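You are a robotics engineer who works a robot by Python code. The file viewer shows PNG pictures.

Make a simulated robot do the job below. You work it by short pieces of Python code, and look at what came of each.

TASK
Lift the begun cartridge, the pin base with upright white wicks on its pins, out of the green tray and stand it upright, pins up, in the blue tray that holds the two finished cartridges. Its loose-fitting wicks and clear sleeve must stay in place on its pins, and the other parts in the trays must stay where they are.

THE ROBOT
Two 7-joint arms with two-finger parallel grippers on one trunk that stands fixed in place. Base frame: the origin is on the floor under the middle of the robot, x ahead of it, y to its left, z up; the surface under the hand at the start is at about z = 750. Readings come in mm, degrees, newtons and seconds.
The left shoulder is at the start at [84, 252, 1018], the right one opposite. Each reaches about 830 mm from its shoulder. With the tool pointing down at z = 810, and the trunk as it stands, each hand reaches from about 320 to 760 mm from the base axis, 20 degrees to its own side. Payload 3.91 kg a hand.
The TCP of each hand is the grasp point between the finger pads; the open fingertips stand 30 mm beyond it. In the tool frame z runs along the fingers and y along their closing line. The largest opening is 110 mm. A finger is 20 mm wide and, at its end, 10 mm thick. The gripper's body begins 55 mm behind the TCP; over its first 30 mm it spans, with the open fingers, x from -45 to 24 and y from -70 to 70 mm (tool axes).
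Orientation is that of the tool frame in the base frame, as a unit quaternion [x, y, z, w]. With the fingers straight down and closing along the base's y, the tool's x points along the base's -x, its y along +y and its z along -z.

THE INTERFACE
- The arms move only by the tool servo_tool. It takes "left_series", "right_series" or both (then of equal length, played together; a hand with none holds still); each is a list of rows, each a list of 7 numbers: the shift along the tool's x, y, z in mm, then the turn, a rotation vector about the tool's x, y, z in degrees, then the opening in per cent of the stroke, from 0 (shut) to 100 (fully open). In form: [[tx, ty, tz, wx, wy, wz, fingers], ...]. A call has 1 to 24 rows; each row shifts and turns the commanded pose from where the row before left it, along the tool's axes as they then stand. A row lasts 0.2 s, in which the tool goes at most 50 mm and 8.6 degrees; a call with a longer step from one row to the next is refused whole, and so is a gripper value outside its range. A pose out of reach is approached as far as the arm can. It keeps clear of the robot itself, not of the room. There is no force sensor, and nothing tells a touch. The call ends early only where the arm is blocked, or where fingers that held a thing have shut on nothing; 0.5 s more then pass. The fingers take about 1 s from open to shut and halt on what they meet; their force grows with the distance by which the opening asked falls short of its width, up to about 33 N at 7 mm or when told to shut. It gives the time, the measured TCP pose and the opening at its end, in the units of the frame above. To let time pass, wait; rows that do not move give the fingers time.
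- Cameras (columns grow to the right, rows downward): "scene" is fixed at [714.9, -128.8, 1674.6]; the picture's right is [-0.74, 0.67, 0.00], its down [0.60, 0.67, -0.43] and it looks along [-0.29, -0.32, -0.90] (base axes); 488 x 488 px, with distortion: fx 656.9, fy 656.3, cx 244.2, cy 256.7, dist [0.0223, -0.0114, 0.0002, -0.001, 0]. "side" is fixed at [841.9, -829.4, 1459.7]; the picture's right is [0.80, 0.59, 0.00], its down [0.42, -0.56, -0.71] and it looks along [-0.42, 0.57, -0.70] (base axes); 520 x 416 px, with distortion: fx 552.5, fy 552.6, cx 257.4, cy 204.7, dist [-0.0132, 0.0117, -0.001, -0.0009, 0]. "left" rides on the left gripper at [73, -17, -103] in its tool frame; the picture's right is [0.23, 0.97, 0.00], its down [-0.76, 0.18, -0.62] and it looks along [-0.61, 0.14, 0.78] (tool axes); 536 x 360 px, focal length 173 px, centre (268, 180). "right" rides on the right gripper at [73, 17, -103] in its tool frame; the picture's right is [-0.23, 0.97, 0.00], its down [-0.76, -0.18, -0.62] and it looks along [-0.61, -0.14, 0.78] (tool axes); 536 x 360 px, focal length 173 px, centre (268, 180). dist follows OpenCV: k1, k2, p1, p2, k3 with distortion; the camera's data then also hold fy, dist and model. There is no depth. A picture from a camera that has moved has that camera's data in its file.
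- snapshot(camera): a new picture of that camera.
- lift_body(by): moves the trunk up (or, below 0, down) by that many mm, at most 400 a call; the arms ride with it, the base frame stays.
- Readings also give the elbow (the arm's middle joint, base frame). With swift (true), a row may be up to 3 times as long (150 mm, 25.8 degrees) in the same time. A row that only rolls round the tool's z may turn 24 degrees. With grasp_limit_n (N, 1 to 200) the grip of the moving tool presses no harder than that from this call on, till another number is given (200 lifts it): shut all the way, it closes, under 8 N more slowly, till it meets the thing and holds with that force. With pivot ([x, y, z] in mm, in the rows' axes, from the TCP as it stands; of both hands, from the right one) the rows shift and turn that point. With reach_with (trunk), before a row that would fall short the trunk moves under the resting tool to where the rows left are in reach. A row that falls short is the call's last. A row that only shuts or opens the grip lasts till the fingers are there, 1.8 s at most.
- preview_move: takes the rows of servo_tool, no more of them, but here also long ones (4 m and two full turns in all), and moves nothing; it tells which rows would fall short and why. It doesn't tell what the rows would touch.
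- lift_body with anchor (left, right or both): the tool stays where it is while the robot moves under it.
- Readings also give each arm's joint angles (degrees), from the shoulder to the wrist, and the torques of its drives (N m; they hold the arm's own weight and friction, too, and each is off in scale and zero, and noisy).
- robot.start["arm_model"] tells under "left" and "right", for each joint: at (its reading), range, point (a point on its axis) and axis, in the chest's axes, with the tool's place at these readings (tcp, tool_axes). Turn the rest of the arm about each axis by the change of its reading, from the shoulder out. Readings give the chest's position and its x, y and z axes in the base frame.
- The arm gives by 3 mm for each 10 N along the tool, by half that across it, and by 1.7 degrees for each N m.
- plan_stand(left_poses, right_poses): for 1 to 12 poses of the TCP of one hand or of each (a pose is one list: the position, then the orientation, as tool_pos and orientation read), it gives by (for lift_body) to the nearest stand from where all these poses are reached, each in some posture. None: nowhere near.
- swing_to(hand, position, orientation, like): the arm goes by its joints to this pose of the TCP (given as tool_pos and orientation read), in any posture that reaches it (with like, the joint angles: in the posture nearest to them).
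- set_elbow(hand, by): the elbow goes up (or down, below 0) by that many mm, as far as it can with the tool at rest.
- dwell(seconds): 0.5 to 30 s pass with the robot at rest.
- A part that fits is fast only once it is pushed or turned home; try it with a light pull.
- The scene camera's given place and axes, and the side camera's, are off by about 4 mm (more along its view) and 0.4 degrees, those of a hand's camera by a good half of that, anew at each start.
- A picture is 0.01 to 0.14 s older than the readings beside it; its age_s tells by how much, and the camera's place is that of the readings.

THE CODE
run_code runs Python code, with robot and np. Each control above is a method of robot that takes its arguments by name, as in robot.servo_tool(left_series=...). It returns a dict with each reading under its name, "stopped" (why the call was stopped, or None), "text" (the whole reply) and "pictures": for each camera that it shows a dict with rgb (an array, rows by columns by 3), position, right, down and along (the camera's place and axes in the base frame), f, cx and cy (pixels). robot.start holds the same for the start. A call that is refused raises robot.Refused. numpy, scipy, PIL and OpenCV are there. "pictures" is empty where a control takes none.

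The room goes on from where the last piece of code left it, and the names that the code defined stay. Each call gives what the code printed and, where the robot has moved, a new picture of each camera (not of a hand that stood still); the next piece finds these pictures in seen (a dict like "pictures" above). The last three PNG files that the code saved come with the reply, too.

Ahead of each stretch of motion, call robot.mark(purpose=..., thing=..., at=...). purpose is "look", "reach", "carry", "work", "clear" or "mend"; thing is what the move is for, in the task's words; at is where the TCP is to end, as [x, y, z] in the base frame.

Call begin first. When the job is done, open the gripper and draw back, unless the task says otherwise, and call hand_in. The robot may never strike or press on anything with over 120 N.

Request:
begin()

```text
The code runs in /workdir/runs/start0.
clock: 0.0
left_tool_pos: [502.0, -32.8, 954.6]
left_orientation: [0.001, 1.0, 0.001, 0.0]
left_grip_width: 110.1
left_joint angles: [129.2, 4.5, -73.5, 82.6, -87.6, 107.3, -100.9]
left_joint torques: [18.27, 0.72, 7.71, -0.24, -0.05, -0.2, 0.03]
left_elbow: [414.9, 249.6, 1051.5]
right_tool_pos: [368.4, -447.2, 992.8]
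right_orientation: [0.001, 1.0, 0.0, 0.001]
right_grip_width: 109.9
right_joint angles: [36.3, 98.2, 24.0, 118.0, 110.0, -108.0, 32.9]
right_joint torques: [7.81, 10.9, 7.3, -0.57, 0.0, -0.37, 0.03]
right_elbow: [110.5, -579.3, 1077.3]
trunk travel left (down, up): [-278.0, 237.0]
chest position: [68.4, -0.0, 1028.7]
chest axes: [[0.8215, -0.0002, -0.5702], [0.0002, 1.0, 0.0], [0.5702, -0.0001, 0.8215]]
at 0 s; pictures: scene, right, left, side
```

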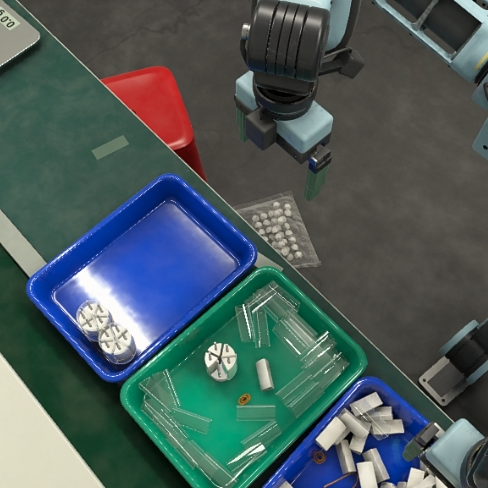

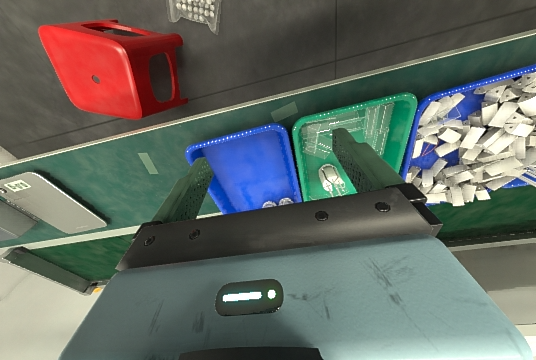

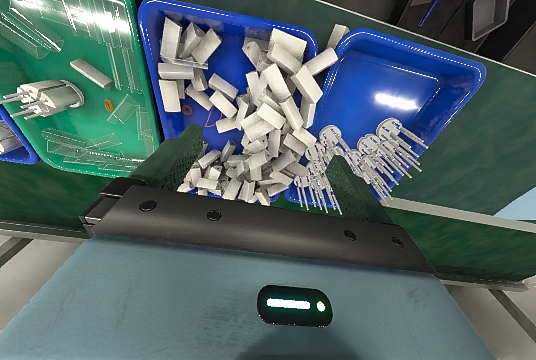

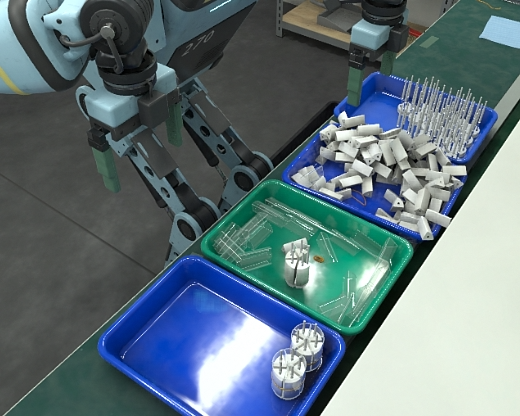

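```python
import numpy as np, cv2
from PIL import Image
print(robot.start.keys())
P=robot.start['pictures']
for k,v in P.items():
    print(k,{a:(b if a!='rgb' else b.shape) for a,b in v.items()})
def crop(pic,x0,y0,x1,y1,s,name):
    im=pic['rgb'][y0:y1,x0:x1]
    im=cv2.resize(im,None,fx=s,fy=s,interpolation=cv2.INTER_CUBIC)
    Image.fromarray(im).save(name)
crop(P['scene'],180,320,290,430,8,'a.png')
crop(P['side'],260,220,350,310,10,'b.png')
crop(P['left'],0,40,130,150,8,'c.png')
print(robot.start['arm_model'])
```

```text
dict_keys(['stopped', 'text', 'clock', 'left_tool_pos', 'left_orientation', 'left_grip_width', 'left_joint angles', 'left_joint torques', 'left_elbow', 'right_tool_pos', 'right_orientation', 'right_grip_width', 'right_joint angles', 'right_joint torques', 'right_elbow', 'trunk travel left (down, up)', 'chest position', 'chest axes', 'pictures', 'arm_model'])
scene {'position': array([ 714.9, -128.8, 1674.6]), 'right': array([-0.7445,  0.6677,  0.    ]), 'down': array([ 0.6022,  0.6714, -0.4319]), 'along': array([-0.2884, -0.3215, -0.9019]), 'f': 656.9, 'cx': 244.2, 'cy': 256.7, 'fy': 656.3, 'dist': array([ 0.0223, -0.0114,  0.0002, -0.001 ,  0.    ]), 'model': 'radial', 'age_s': 0.106, 'rgb': (488, 488, 3)}
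right {'position': array([ 295.5, -430.3, 1095.8]), 'right': array([ 0.2269,  0.9739, -0.0015]), 'down': array([ 0.7617, -0.1765,  0.6234]), 'along': array([ 0.6069, -0.1426, -0.7819]), 'f': 172.7, 'cx': 268.0, 'cy': 180.0, 'age_s': 0.027, 'rgb': (360, 536, 3)}
left {'position': array([ 429.2,  -49. , 1058. ]), 'right': array([-2.275e-01,  9.737e-01,  1.000e-04]), 'down': array([0.7614, 0.1777, 0.6234]), 'along': array([ 0.607 ,  0.1419, -0.7819]), 'f': 172.7, 'cx': 268.0, 'cy': 180.0, 'age_s': 0.039, 'rgb': (360, 536, 3)}
side {'position': array([ 841.9, -829.4, 1459.7]), 'right': array([0.8049, 0.5934, 0.    ]), 'down': array([ 0.4159, -0.5642, -0.7132]), 'along': array([-0.4232,  0.5741, -0.7009]), 'f': 552.5, 'cx': 257.4, 'cy': 204.7, 'fy': 552.6, 'dist': array([-0.0132,  0.0117, -0.001 , -0.0009,  0.    ]), 'model': 'radial', 'age_s': 0.106, 'rgb': (416, 520, 3)}
{'left': {'at': [129.24, 4.52, -73.48, 82.64, -87.6, 107.27, -100.88], 'range': [[-66.0, 170.0], [-23.0, 147.0], [-147.0, 147.0], [2.0, 144.0], [-164.0, 164.0], [-115.0, 115.0], [-172.0, 172.0]], 'point': [[20.0, 182.0, 0.0], [20.0, 252.0, 0.0], [97.1, 259.9, 63.0], [273.3, 249.6, 217.9], [294.7, 163.4, 269.7], [290.2, -32.5, 342.1], [321.6, -32.5, 296.9]], 'axis': [[0.0, -1.0, 0.0], [-0.6325, 0.0, 0.7745], [-0.7721, -0.0788, -0.6306], [0.6238, -0.2834, -0.7284], [0.0214, 0.9378, -0.3465], [0.8067, 0.1885, 0.5601], [-0.5703, 0.0, 0.8214]], 'slides': [False, False, False, False, False, False, False], 'tcp': [398.5, -32.5, 186.0], 'tool_axes': [[-0.8214, 0.0002, -0.5703], [0.0002, 1.0, 0.0001], [0.5703, 0.0, -0.8214]]}, 'right': {'at': [36.26, 98.23, 24.01, 117.95, 110.04, -108.03, 32.88], 'range': [[-66.0, 170.0], [-23.0, 147.0], [-147.0, 147.0], [2.0, 144.0], [-164.0, 164.0], [-115.0, 115.0], [-172.0, 172.0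]], 'point': [[20.0, -182.0, 0.0], [20.0, -252.0, 0.0], [11.5, -350.8, 11.5], [6.8, -579.6, 64.4], [58.7, -554.4, 149.4], [159.0, -446.7, 297.7], [190.3, -446.7, 252.5]], 'axis': [[0.0, -1.0, 0.0], [-0.8063, 0.0, -0.5915], [-0.0847, -0.9897, 0.1155], [-0.8628, 0.1308, 0.4883], [0.4799, 0.5154, 0.7099], [0.4449, -0.8404, 0.3094], [0.5704, -0.0004, -0.8214]], 'slides': [False, False, False, False, False, False, False], 'tcp': [267.3, -446.8, 141.6], 'tool_axes': [[-0.8214, 0.0012, -0.5704], [0.0012, 1.0, 0.0003], [0.5704, -0.0004, -0.8214]]}}
at 0 s; pictures: a.png, b.png, c.png
```

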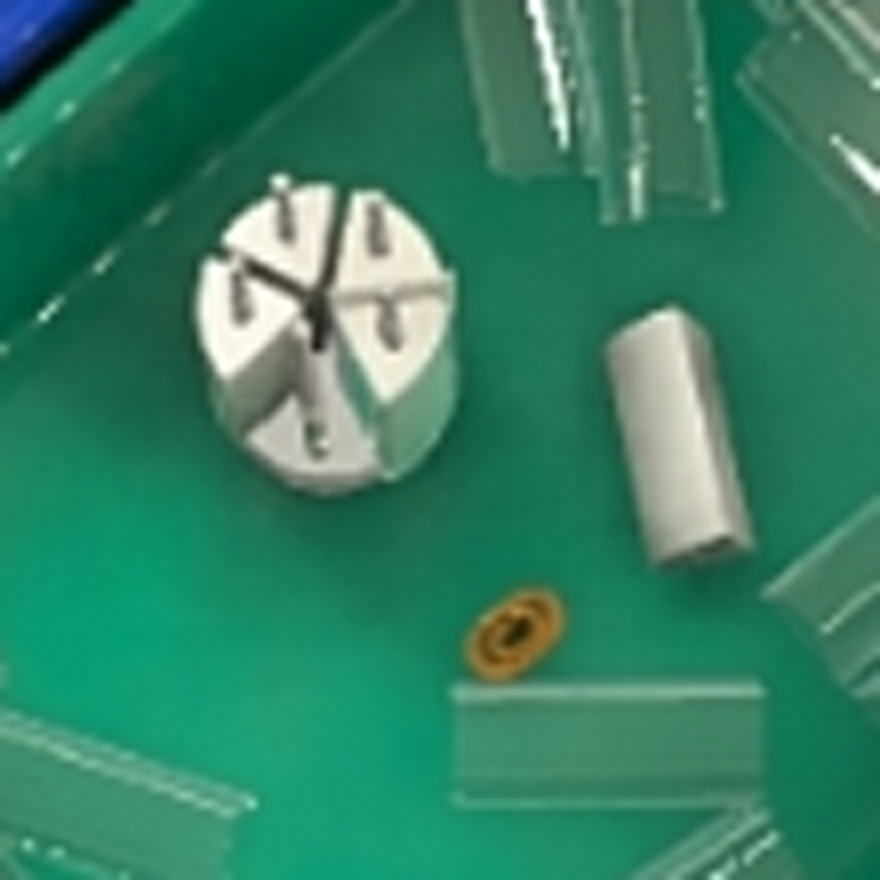

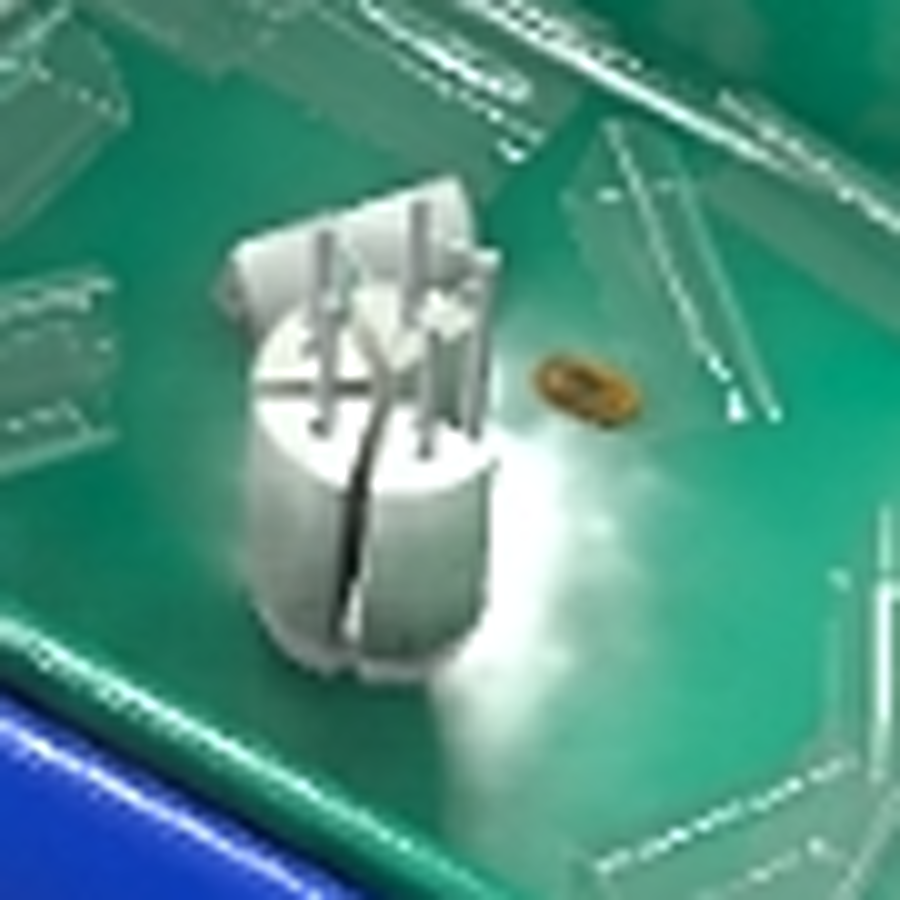

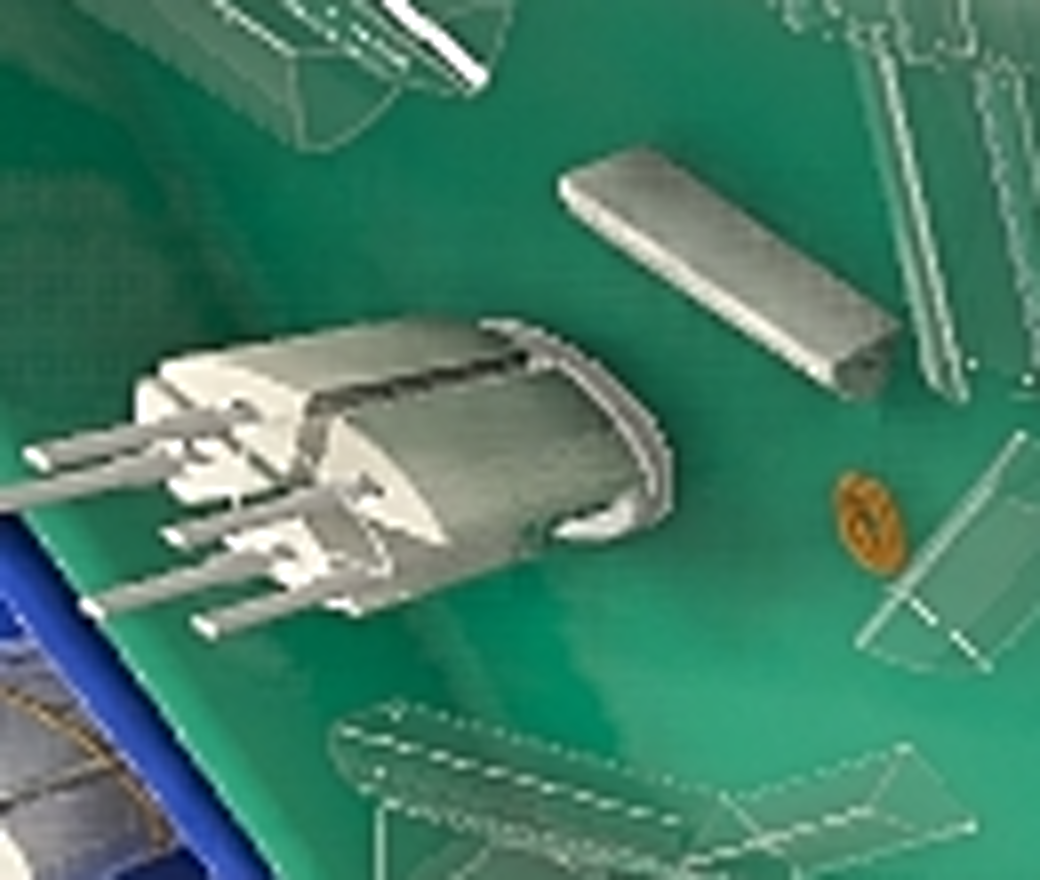

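```python
crop(P['scene'],20,160,280,400,4,'a.png')
crop(P['side'],250,300,350,416,8,'b.png')
crop(P['right'],290,130,380,220,10,'c.png')
```

```text
at 0 s; pictures: a.png, b.png, c.png
```

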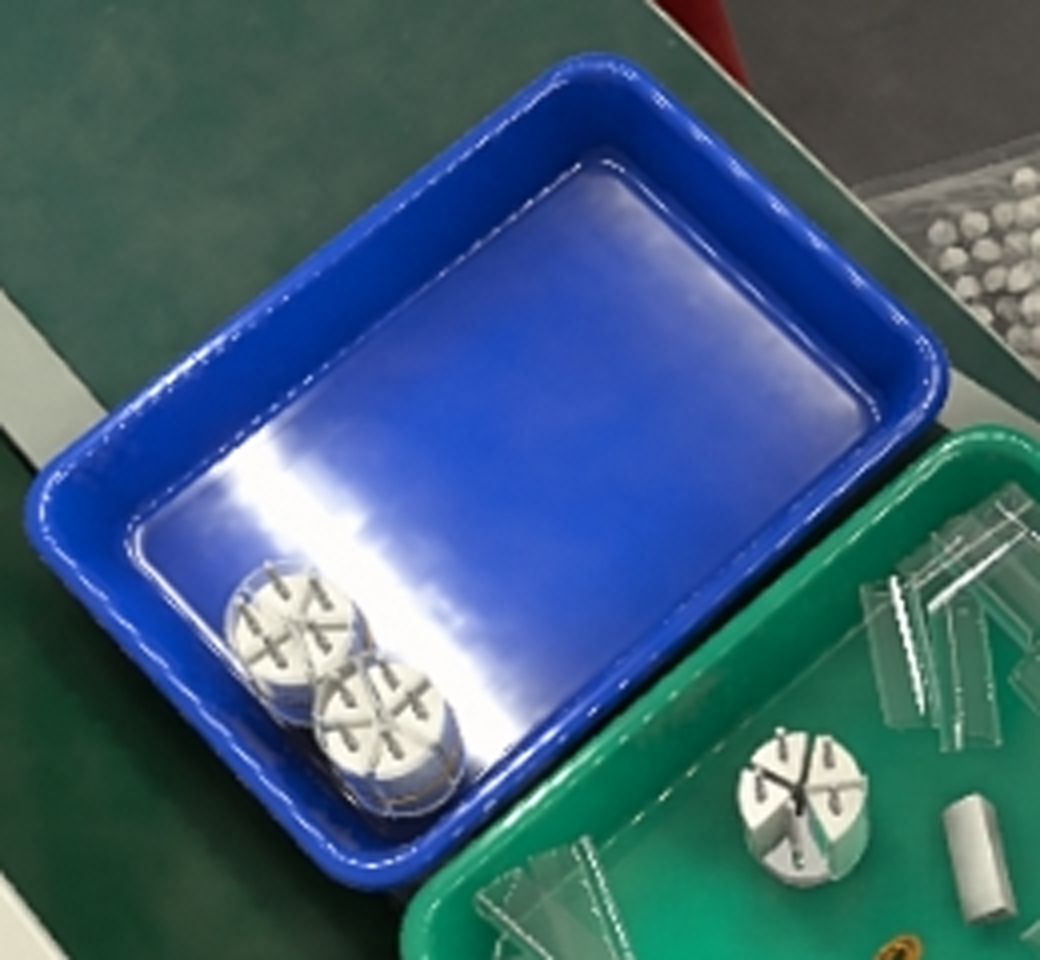

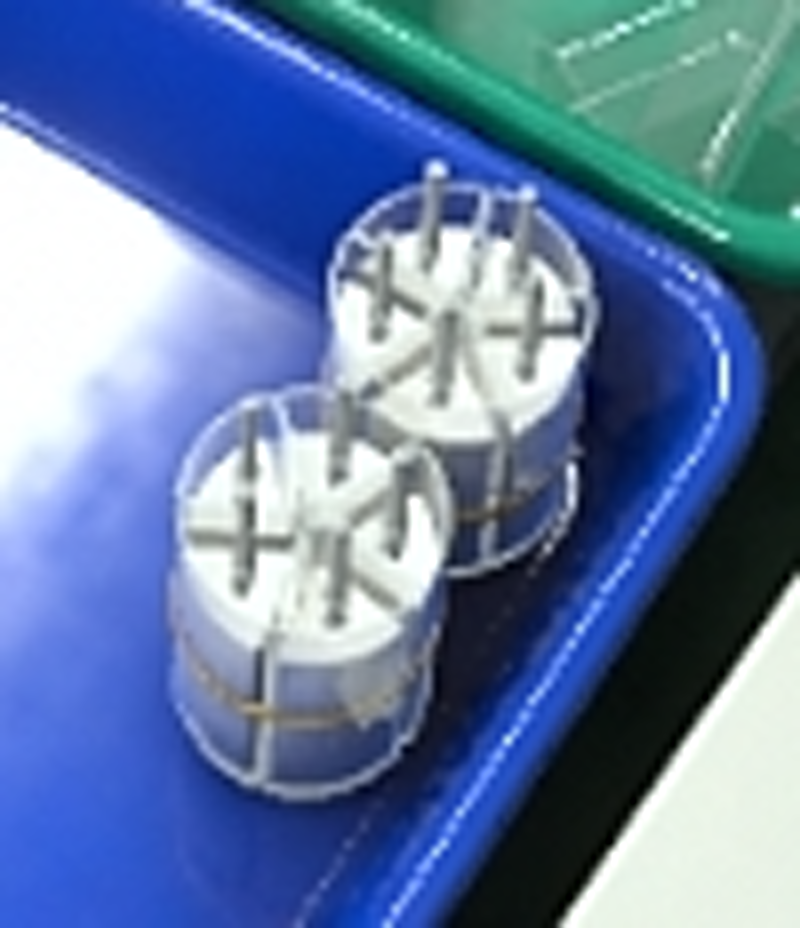

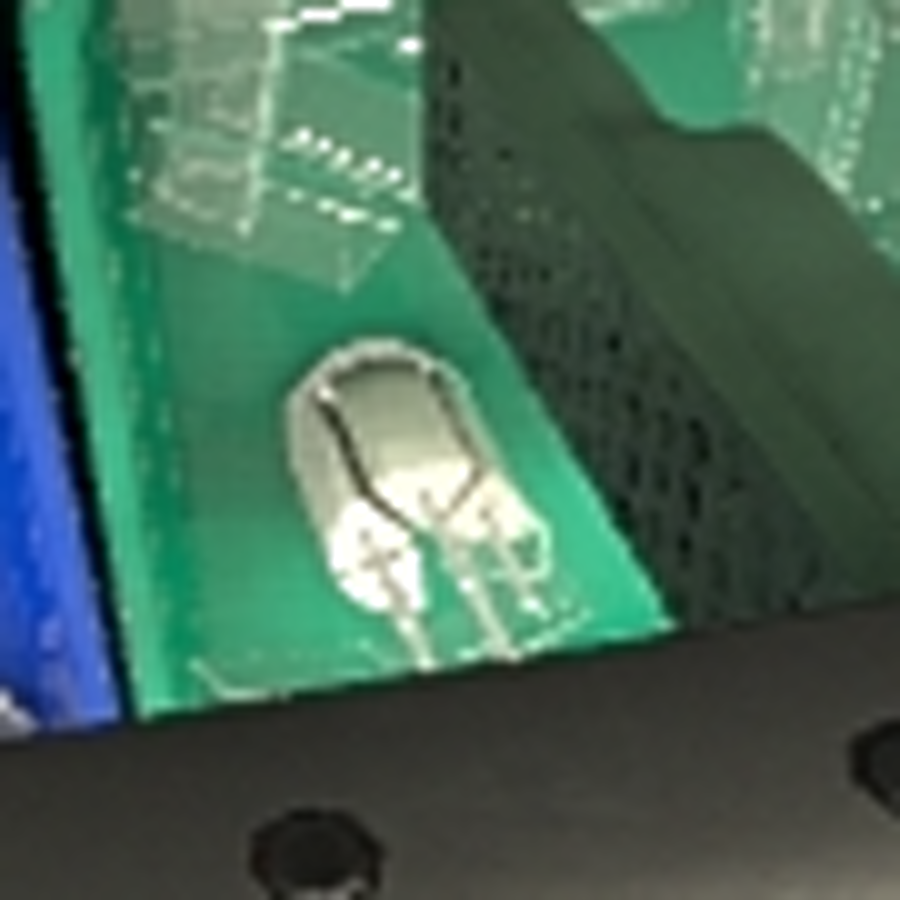

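```python
from scipy.optimize import least_squares
from scipy.spatial.transform import Rotation as Rot
def proj(pic,X):
    X=np.atleast_2d(np.array(X,float))-np.array(pic['position'])
    x=X@np.array(pic['right']);y=X@np.array(pic['down']);z=X@np.array(pic['along'])
    x=x/z;y=y/z
    if 'dist' in pic:
        k1,k2,p1,p2,k3=pic['dist'];r2=x*x+y*y
        d=1+k1*r2+k2*r2**2+k3*r2**3
        x,y=x*d+2*p1*x*y+p2*(r2+2*x*x),y*d+p1*(r2+2*y*y)+2*p2*x*y
    return np.stack([pic['f']*x+pic['cx'],pic.get('fy',pic['f'])*y+pic['cy']],1)
def ray(pic,u,v):
    K=np.array([[pic['f'],0,pic['cx']],[0,pic.get('fy',pic['f']),pic['cy']],[0,0,1.]])
    x,y=cv2.undistortPoints(np.array([[[u,v]]],float),K,np.array(pic.get('dist',np.zeros(5)),float))[0,0]
    d=x*np.array(pic['right'])+y*np.array(pic['down'])+np.array(pic['along'])
    return np.array(pic['position'],float),d/np.linalg.norm(d)
def onz(pic,u,v,z):
    o,d=ray(pic,u,v);return o+d*(z-o[2])/d[2]
def tri(obs):
    A=np.zeros((3,3));b=np.zeros(3);R=[ray(*o) for o in obs]
    for o,d in R:
        M=np.eye(3)-np.outer(d,d);A+=M;b+=M@o
    X=np.linalg.solve(A,b)
    return X.round(1),[round(float(np.linalg.norm(np.cross(X-o,d))),1) for o,d in R]
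sc=lambda x,y:(P['scene'],180+x/8,320+y/8)
sd=lambda x,y:(P['side'],260+x/10,220+y/10)
lf=lambda x,y:(P['left'],x/8,40+y/8)
rt=lambda x,y:(P['right'],290+x/10,130+y/10)
print('band',tri([sc(514,634),sd(586,390),lf(868,522)]),tri([sc(514,634),sd(586,390)]))
# wick holes
print('A (sleeve?)',tri([sc(393,340),sd(412,320),lf(367,487),rt(487,520)]))
print('B',tri([sc(380,248),sd(318,347),lf(243,412),rt(425,500)]))
print('C',tri([sc(288,235),sd(320,428),lf(200,455),rt(372,545)]))
print('D',tri([sc(243,315),sd(424,452),lf(283,553)]))
print('tips')
print('A',tri([sc(387,295),sd(422,203),lf(178,535)]))
print('B',tri([sc(374,197),sd(324,230),lf(37,457)]))
print('D',tri([sc(233,262),sd(432,335),lf(92,607)]))
print('E',tri([sd(487,260),lf(205,627)]))
```

```text
band (array([ 570.7, -291.9,  751.2]), [2.2, 1.8, 0.6]) (array([ 570.2, -291.6,  749.9]), [1.9, 1.9])
A (sleeve?) (array([ 561. , -334.4,  802.9]), [2.6, 1.8, 0.4, 1.6])
B (array([ 552.1, -347.8,  803.2]), [2.7, 2.0, 0.5, 1.5])
C (array([ 561.9, -360. ,  802.8]), [2.3, 2.0, 0.8, 2.3])
D (array([ 576.6, -355. ,  801.7]), [2.2, 1.7, 0.9])
tips
A (array([ 560.9, -334.7,  830.3]), [2.0, 1.8, 0.9])
B (array([ 552. , -348.4,  830.6]), [2.4, 1.9, 0.9])
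D (array([ 576.7, -355.8,  830.3]), [2.3, 1.8, 1.1])
E (array([ 577.3, -340.1,  830.9]), [0.1, 0.1])
at 0 s; pictures: none, as the robot has not moved
```

```python
crop(P['left'],290,105,440,215,7,'a.png')
crop(P['side'],70,70,200,200,7,'b.png')
crop(P['scene'],220,60,350,210,6,'c.png')
```

```text
at 0 s; pictures: a.png, b.png, c.png
```

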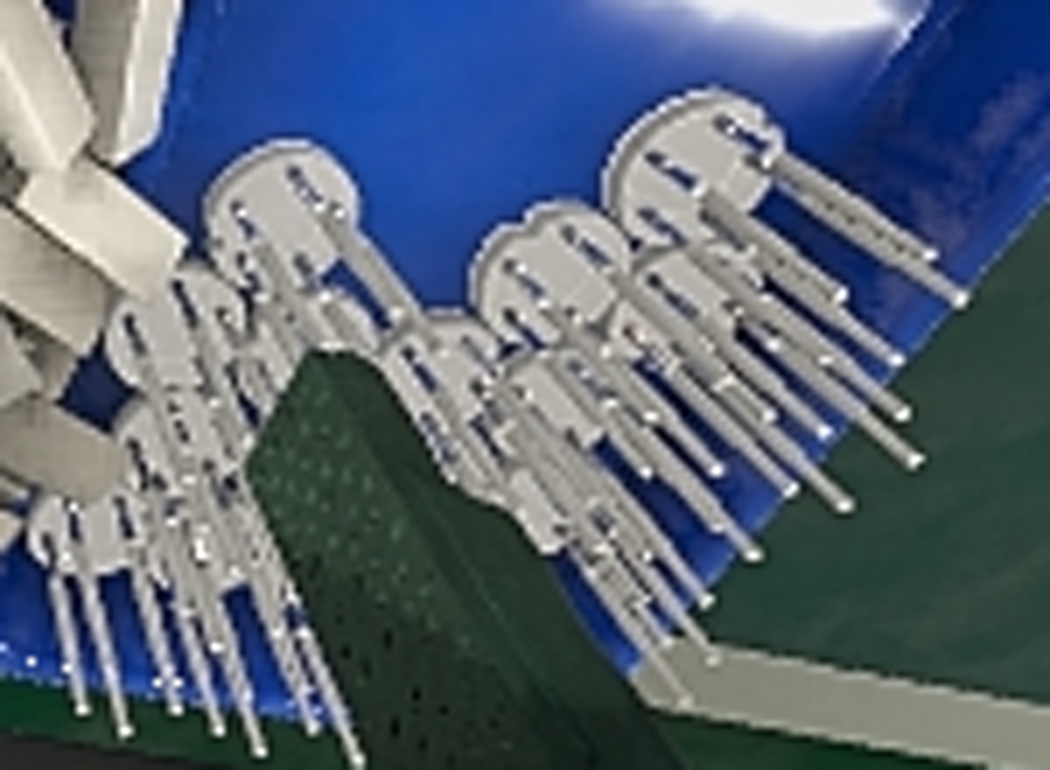

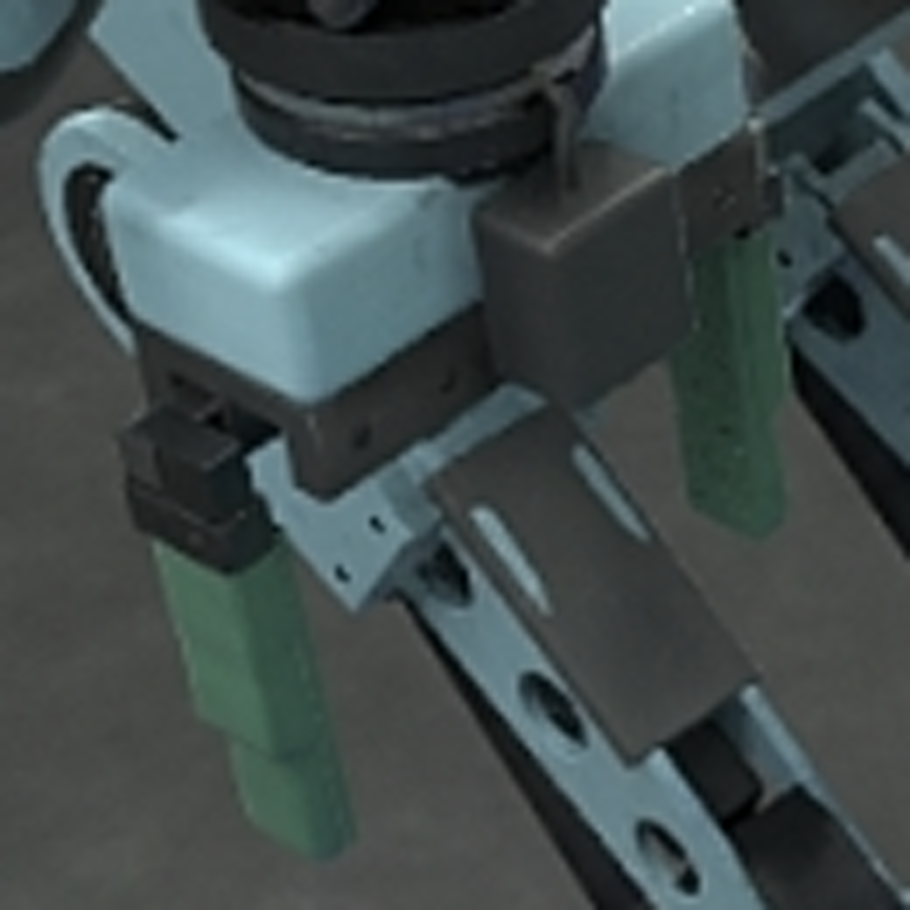

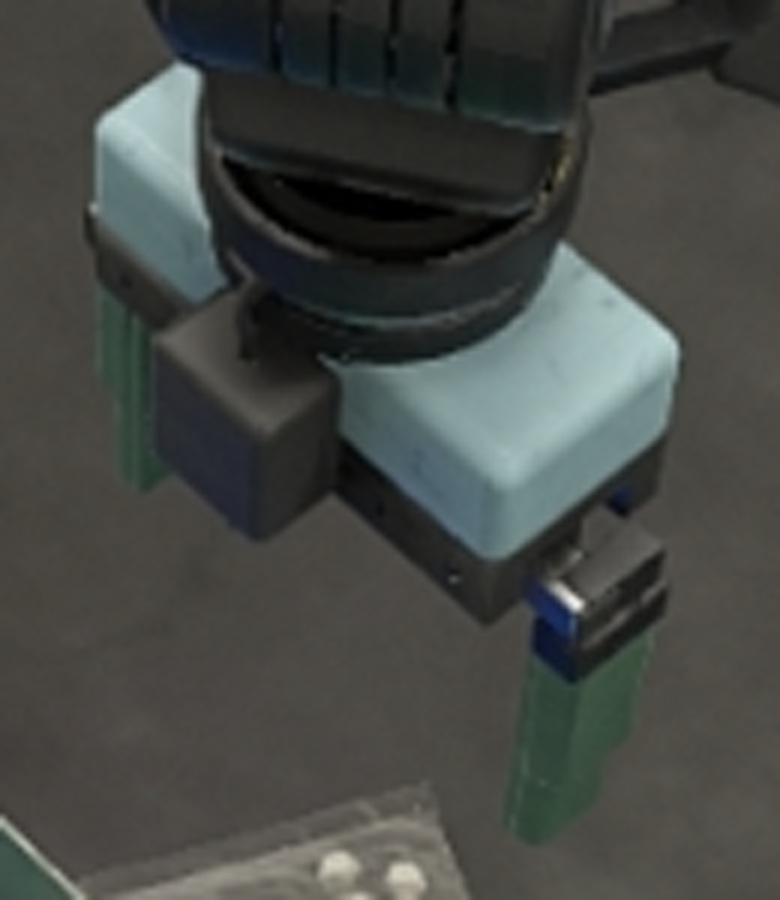

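```python
def ortho(pic,z,x0,x1,y0,y1,s,name,grid=20):
    # image up=+x, image left=+y
    xs=np.arange(x1,x0,-1/s);ys=np.arange(y1,y0,-1/s)
    X,Y=np.meshgrid(xs,ys,indexing='ij')
    uv=proj(pic,np.stack([X.ravel(),Y.ravel(),np.full(X.size,z)],1))-0.5
    im=cv2.remap(pic['rgb'],uv[:,0].reshape(X.shape).astype('f4'),uv[:,1].reshape(X.shape).astype('f4'),cv2.INTER_CUBIC)
    for x in range(int(np.ceil(x0/grid)*grid),int(x1),grid):
        cv2.putText(im,str(x),(0,int((x1-x)*s)),0,.4,(255,255,0),1)
        for y in range(int(np.ceil(y0/grid)*grid),int(y1),grid):
            cv2.circle(im,(int((y1-y)*s),int((x1-x)*s)),1,(255,0,0),-1)
    for y in range(int(np.ceil(y0/grid)*grid),int(y1),grid):
        cv2.putText(im,str(y),(int((y1-y)*s)-18,12),0,.35,(255,255,0),1)
    if name: Image.fromarray(im).save(name)
    return im
ortho(P['scene'],752,380,760,-680,-180,2.2,'a.png')
ortho(P['left'],752,440,700,-440,-200,4,'b.png')
def overlay(pic,curves,box,s,name):
    x0,y0,x1,y1=box
    im=cv2.resize(pic['rgb'][y0:y1,x0:x1],None,fx=s,fy=s,interpolation=cv2.INTER_CUBIC)
    for pts,col in curves:
        for u,v in proj(pic,pts):
            cv2.circle(im,(int(round((u-x0)*s)),int(round((v-y0)*s))),1,col,-1)
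    if name: Image.fromarray(im).save(name)
    return im
def circ(c,r,z,n=72):
    a=np.linspace(0,2*np.pi,n,endpoint=False);return np.stack([c[0]+r*np.cos(a),c[1]+r*np.sin(a),np.full(n,z)],1)
def model(c,ph,z0=752,rb=24,rw=22,zt=802.5,zp=830.5,rp=13.5,tb=3.5):
    L=[(circ(c,rb,z0),(255,0,0)),(circ(c,rb,z0+tb),(255,255,0)),(circ(c,rw,zt),(0,0,255))]
    for k in range(5):
        a=np.radians(ph+72*k)
        L.append((np.array([[c[0]+rp*np.cos(a),c[1]+rp*np.sin(a),z] for z in np.linspace(zt,zp,6)]),(255,0,255)))
    return L
overlay(P['left'],model((565.8,-347.6),37),(0,65,100,130),11,'c.png');
```

```text
at 0 s; pictures: a.png, b.png, c.png
```

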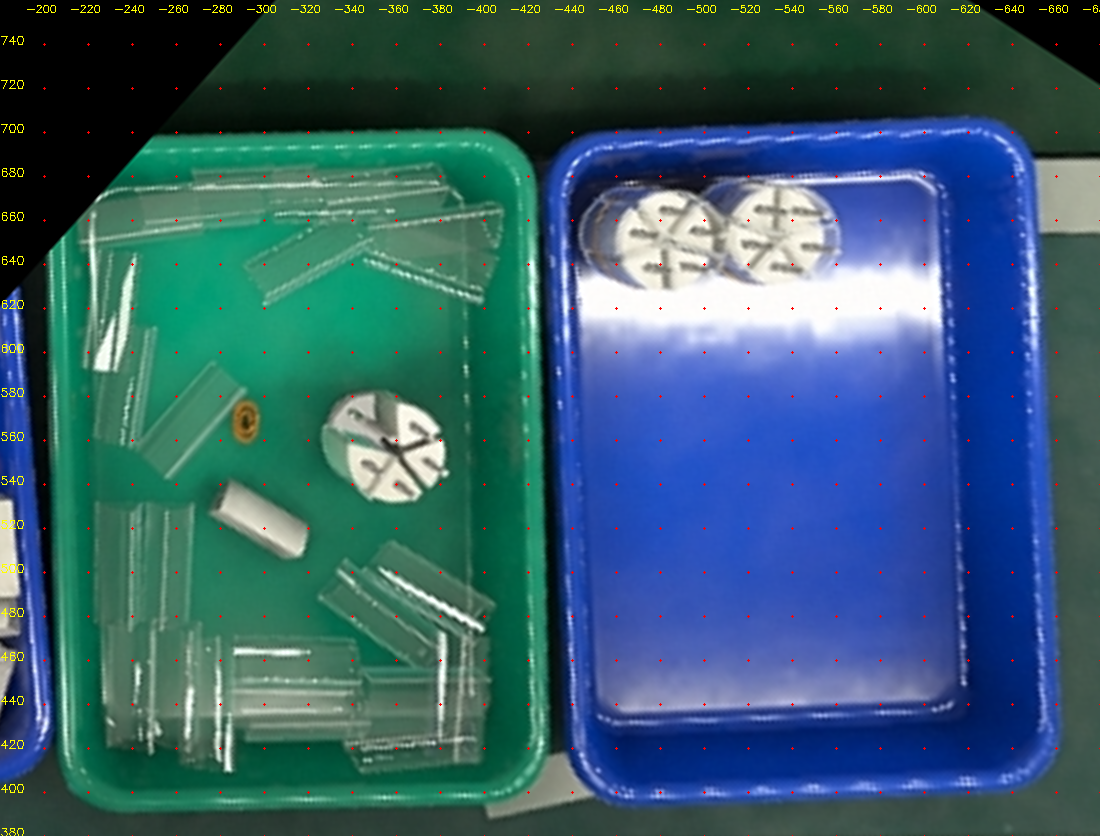

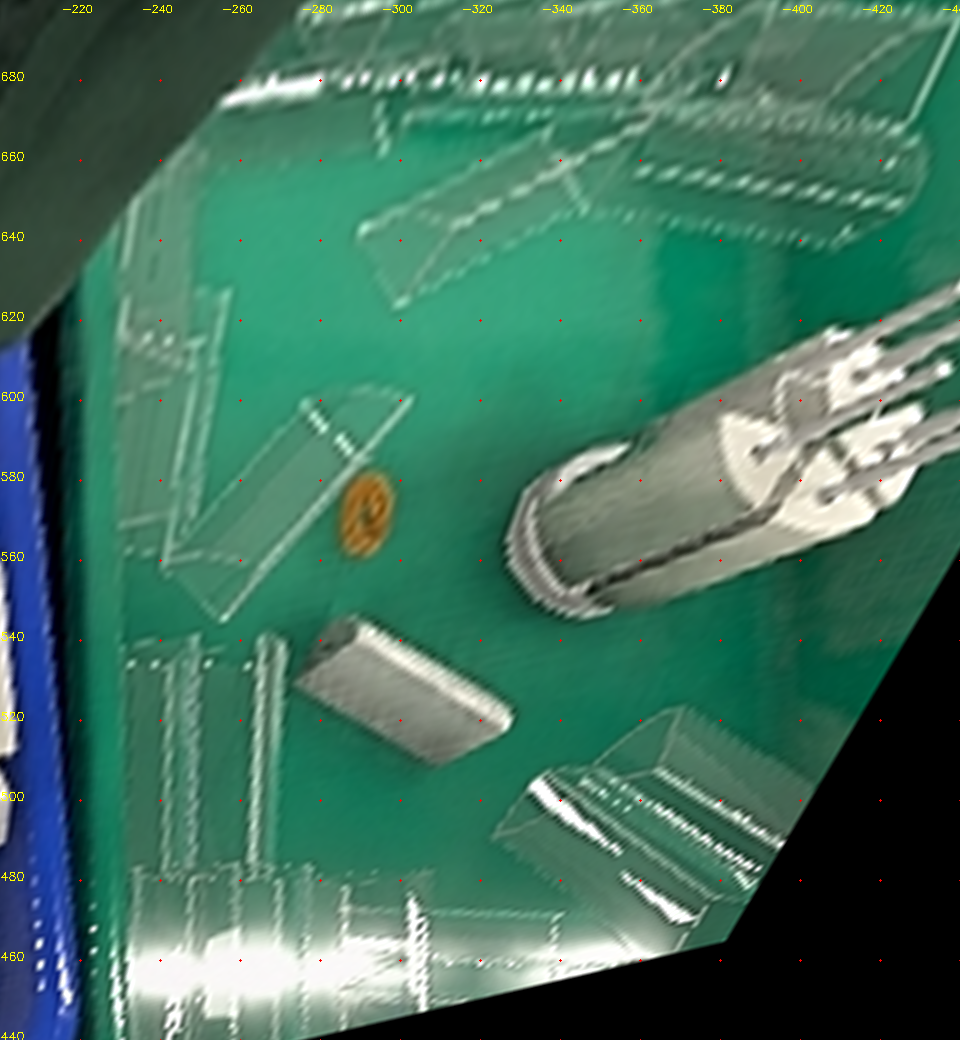

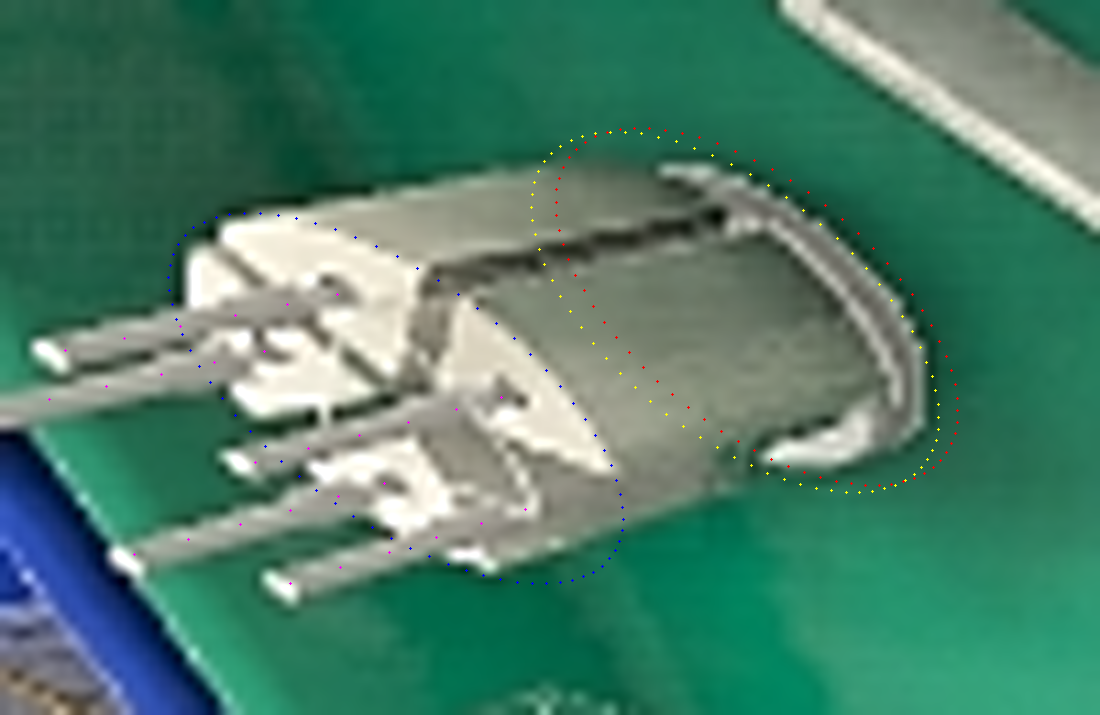

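```python
# finished cartridge pins -> blue floor level
s4=lambda x,y:(P['scene'],20+x/4,160+y/4)
d8=lambda x,y:(P['side'],250+x/8,300+y/8)
print('fin pin tip',tri([s4(411,680),d8(437,168)]), 'hole',tri([s4(420,714),d8(430,257)]))
print('fin pin hole',tri([s4(394,754),d8(518,281)]),tri([s4(283,596),d8(243,587)]))
a=ortho(P['scene'],805,380,760,-680,-180,2,None,40);b=ortho(P['side'],805,380,760,-680,-180,2,None,40)
Image.fromarray(((a.astype(int)+b)//2).astype('u1')).save('a.png')
def Rdown(yaw): # closing axis (tool y) at 90+yaw degrees
    return Rot.from_euler('z',yaw,degrees=True)*Rot.from_quat([0,1,0,0])
def rows_from(p0,R0,poses):
    rows=[];p=np.array(p0,float);R=R0
    for q,Rq,g in poses:
        rows.append([*map(float,R.inv().apply(np.array(q)-p)),*map(float,(R.inv()*Rq).as_rotvec(degrees=True)),float(g)])
        p=np.array(q,float);R=Rq
    return rows
def ease(n): 
    t=np.arange(1,n+1)/n;return 3*t*t-2*t**3
def bez(ps,s):
    ps=[np.array(p,float) for p in ps]
    while len(ps)>1: ps=[a+(b-a)*s for a,b in zip(ps[:-1],ps[1:])]
    return ps[0]
def rint(R0,R1,s): return R0*Rot.from_rotvec((R0.inv()*R1).as_rotvec()*s)
st=robot.start
p0=np.array(st['right_tool_pos']);R0=Rot.from_quat(st['right_orientation'])
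hov=np.array([565.8,-347.6,885.]);Rg=Rdown(-53)
poses=[(bez([p0,[hov[0],hov[1],965],hov],s),rint(R0,Rg,s),100+(48-100)*s) for s in ease(14)]
rows1=rows_from(p0,R0,poses)
print(np.round(rows1,1))
print(robot.preview_move(right_series=rows1)['text'])
more=[([565.8,-347.6,843],Rg,48),([565.8,-347.6,935],Rg,48),([570,-525,935],Rg,48),([570,-525,843],Rg,48)]
print(robot.preview_move(right_series=rows_from(p0,R0,poses+more))['text'])
```

```text
fin pin tip (array([ 642.8, -456.3,  831.6]), [2.3, 2.3]) hole (array([ 644.3, -455.5,  803.9]), [1.0, 1.0])
fin pin hole (array([ 659.3, -450.3,  803.4]), [0.6, 0.6]) (array([ 653.1, -524. ,  801. ]), [0.7, 0.7])
[[ -5.7   2.9   0.8   0.    0.    0.8  99.2]
 [-15.4   8.1   2.4   0.    0.    2.2  97.1]
 [-22.   12.6   4.1   0.    0.    3.3  93.9]
 [-25.   16.3   5.8   0.    0.    4.2  89.7]
 [-24.7  18.9   7.6   0.    0.    4.9  84.8]
 [-21.9  20.    9.4   0.    0.    5.4  79.5]
 [-17.5  19.3  10.9   0.    0.    5.6  74. ]
 [-12.5  16.9  12.1   0.    0.    5.6  68.5]
 [ -8.   13.2  12.7   0.    0.    5.4  63.2]
 [ -4.4   9.1  12.5   0.    0.    4.9  58.3]
 [ -2.    5.2  11.5   0.    0.    4.2  54.1]
 [ -0.7   2.3   9.5   0.    0.    3.3  50.9]
 [ -0.1   0.6   6.4   0.    0.    2.2  48.8]
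 [ -0.    0.    2.3   0.    0.    0.8  48. ]]
every row is in reach
every row is in reach
at 0 s; pictures: scene, side, a.png
```

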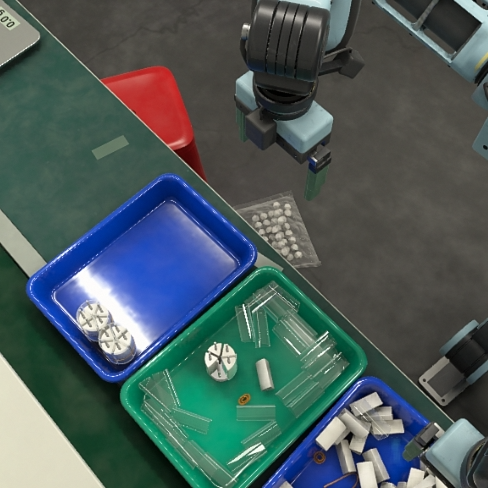

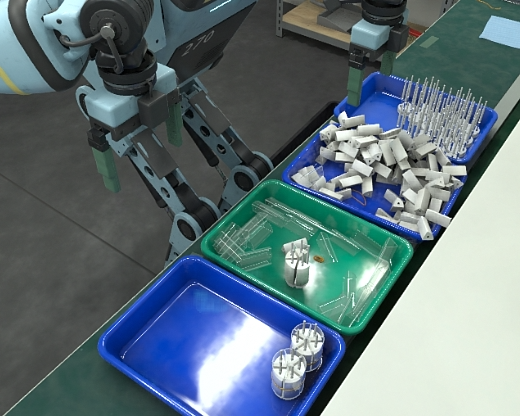

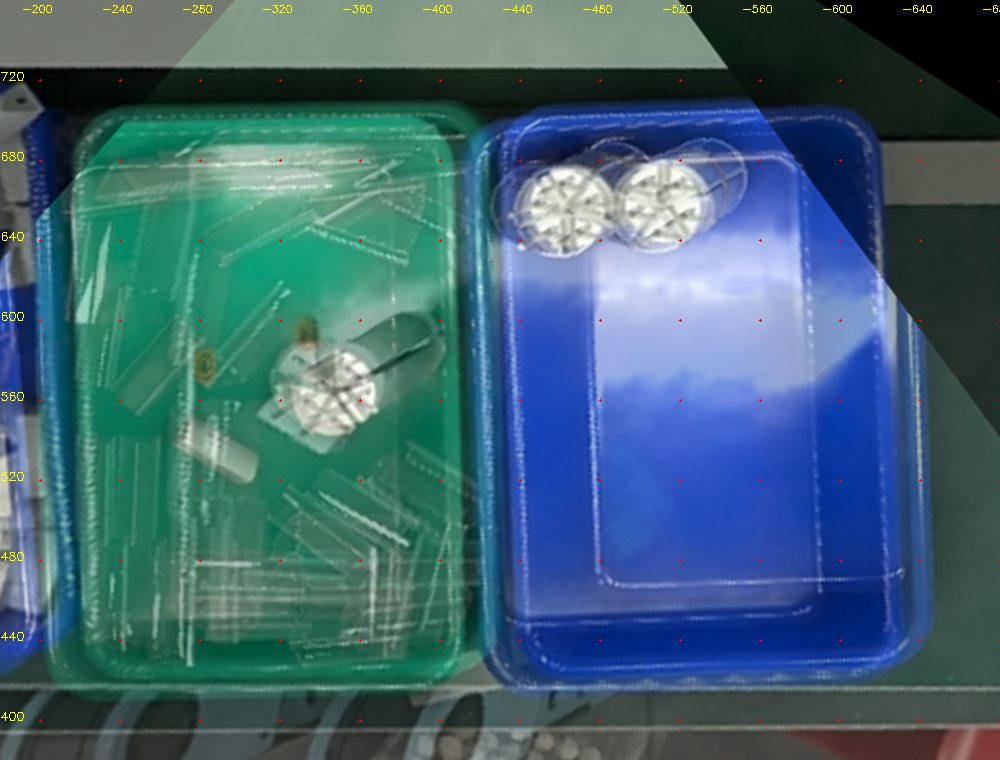

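```python
robot.mark(purpose="reach",thing="begun cartridge",at=hov.tolist())
r1=robot.servo_tool(right_series=rows1)
print(r1['text'])
H={c:robot.snapshot(camera=c)['pictures'][c] for c in ['right','left','side','scene']}
c0=(565.8,-347.6)
u,v=proj(H['right'],[c0[0],c0[1],810])[0];print(u,v)
box=(int(u)-60,int(v)-55,int(u)+60,int(v)+65)
crop(H['right'],*box,9,'a.png');print(box)
overlay(H['right'],model(c0,37,rb=21,rw=21.5),box,9,'b.png');
crop(H['left'],0,40,130,170,8,'c.png')
```

```text
clock: 3.2
left_tool_pos: [502.0, -32.8, 954.6]
left_orientation: [0.001, 1.0, 0.001, 0.0]
left_grip_width: 110.1
left_joint angles: [129.2, 4.5, -73.5, 82.6, -87.6, 107.3, -100.9]
left_joint torques: [18.16, 0.27, 7.63, -0.32, -0.06, -0.18, 0.04]
left_elbow: [414.9, 249.6, 1051.5]
right_tool_pos: [565.7, -347.6, 884.2]
right_orientation: [0.447, 0.895, 0.001, 0.0]
right_grip_width: 53.1
right_joint angles: [-14.7, 137.3, 37.0, 90.5, 120.5, -69.7, 81.6]
right_joint torques: [16.65, 3.22, 6.58, -2.28, -0.06, -0.26, 0.06]
right_elbow: [294.3, -463.0, 1166.8]
right joints allow a turn about the tool's z of: [90.0, -260.0]
trunk travel left (down, up): [-278.0, 237.0]
chest position: [68.4, -0.0, 1028.7]
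chest axes: [[0.8215, 0.0, -0.5702], [0.0, 1.0, 0.0], [0.5702, 0.0, 0.8215]]
268.5743388611653 131.38896279568257
(208, 76, 328, 196)
at 3 s; pictures: scene, right, side, a.png, b.png, c.png
```

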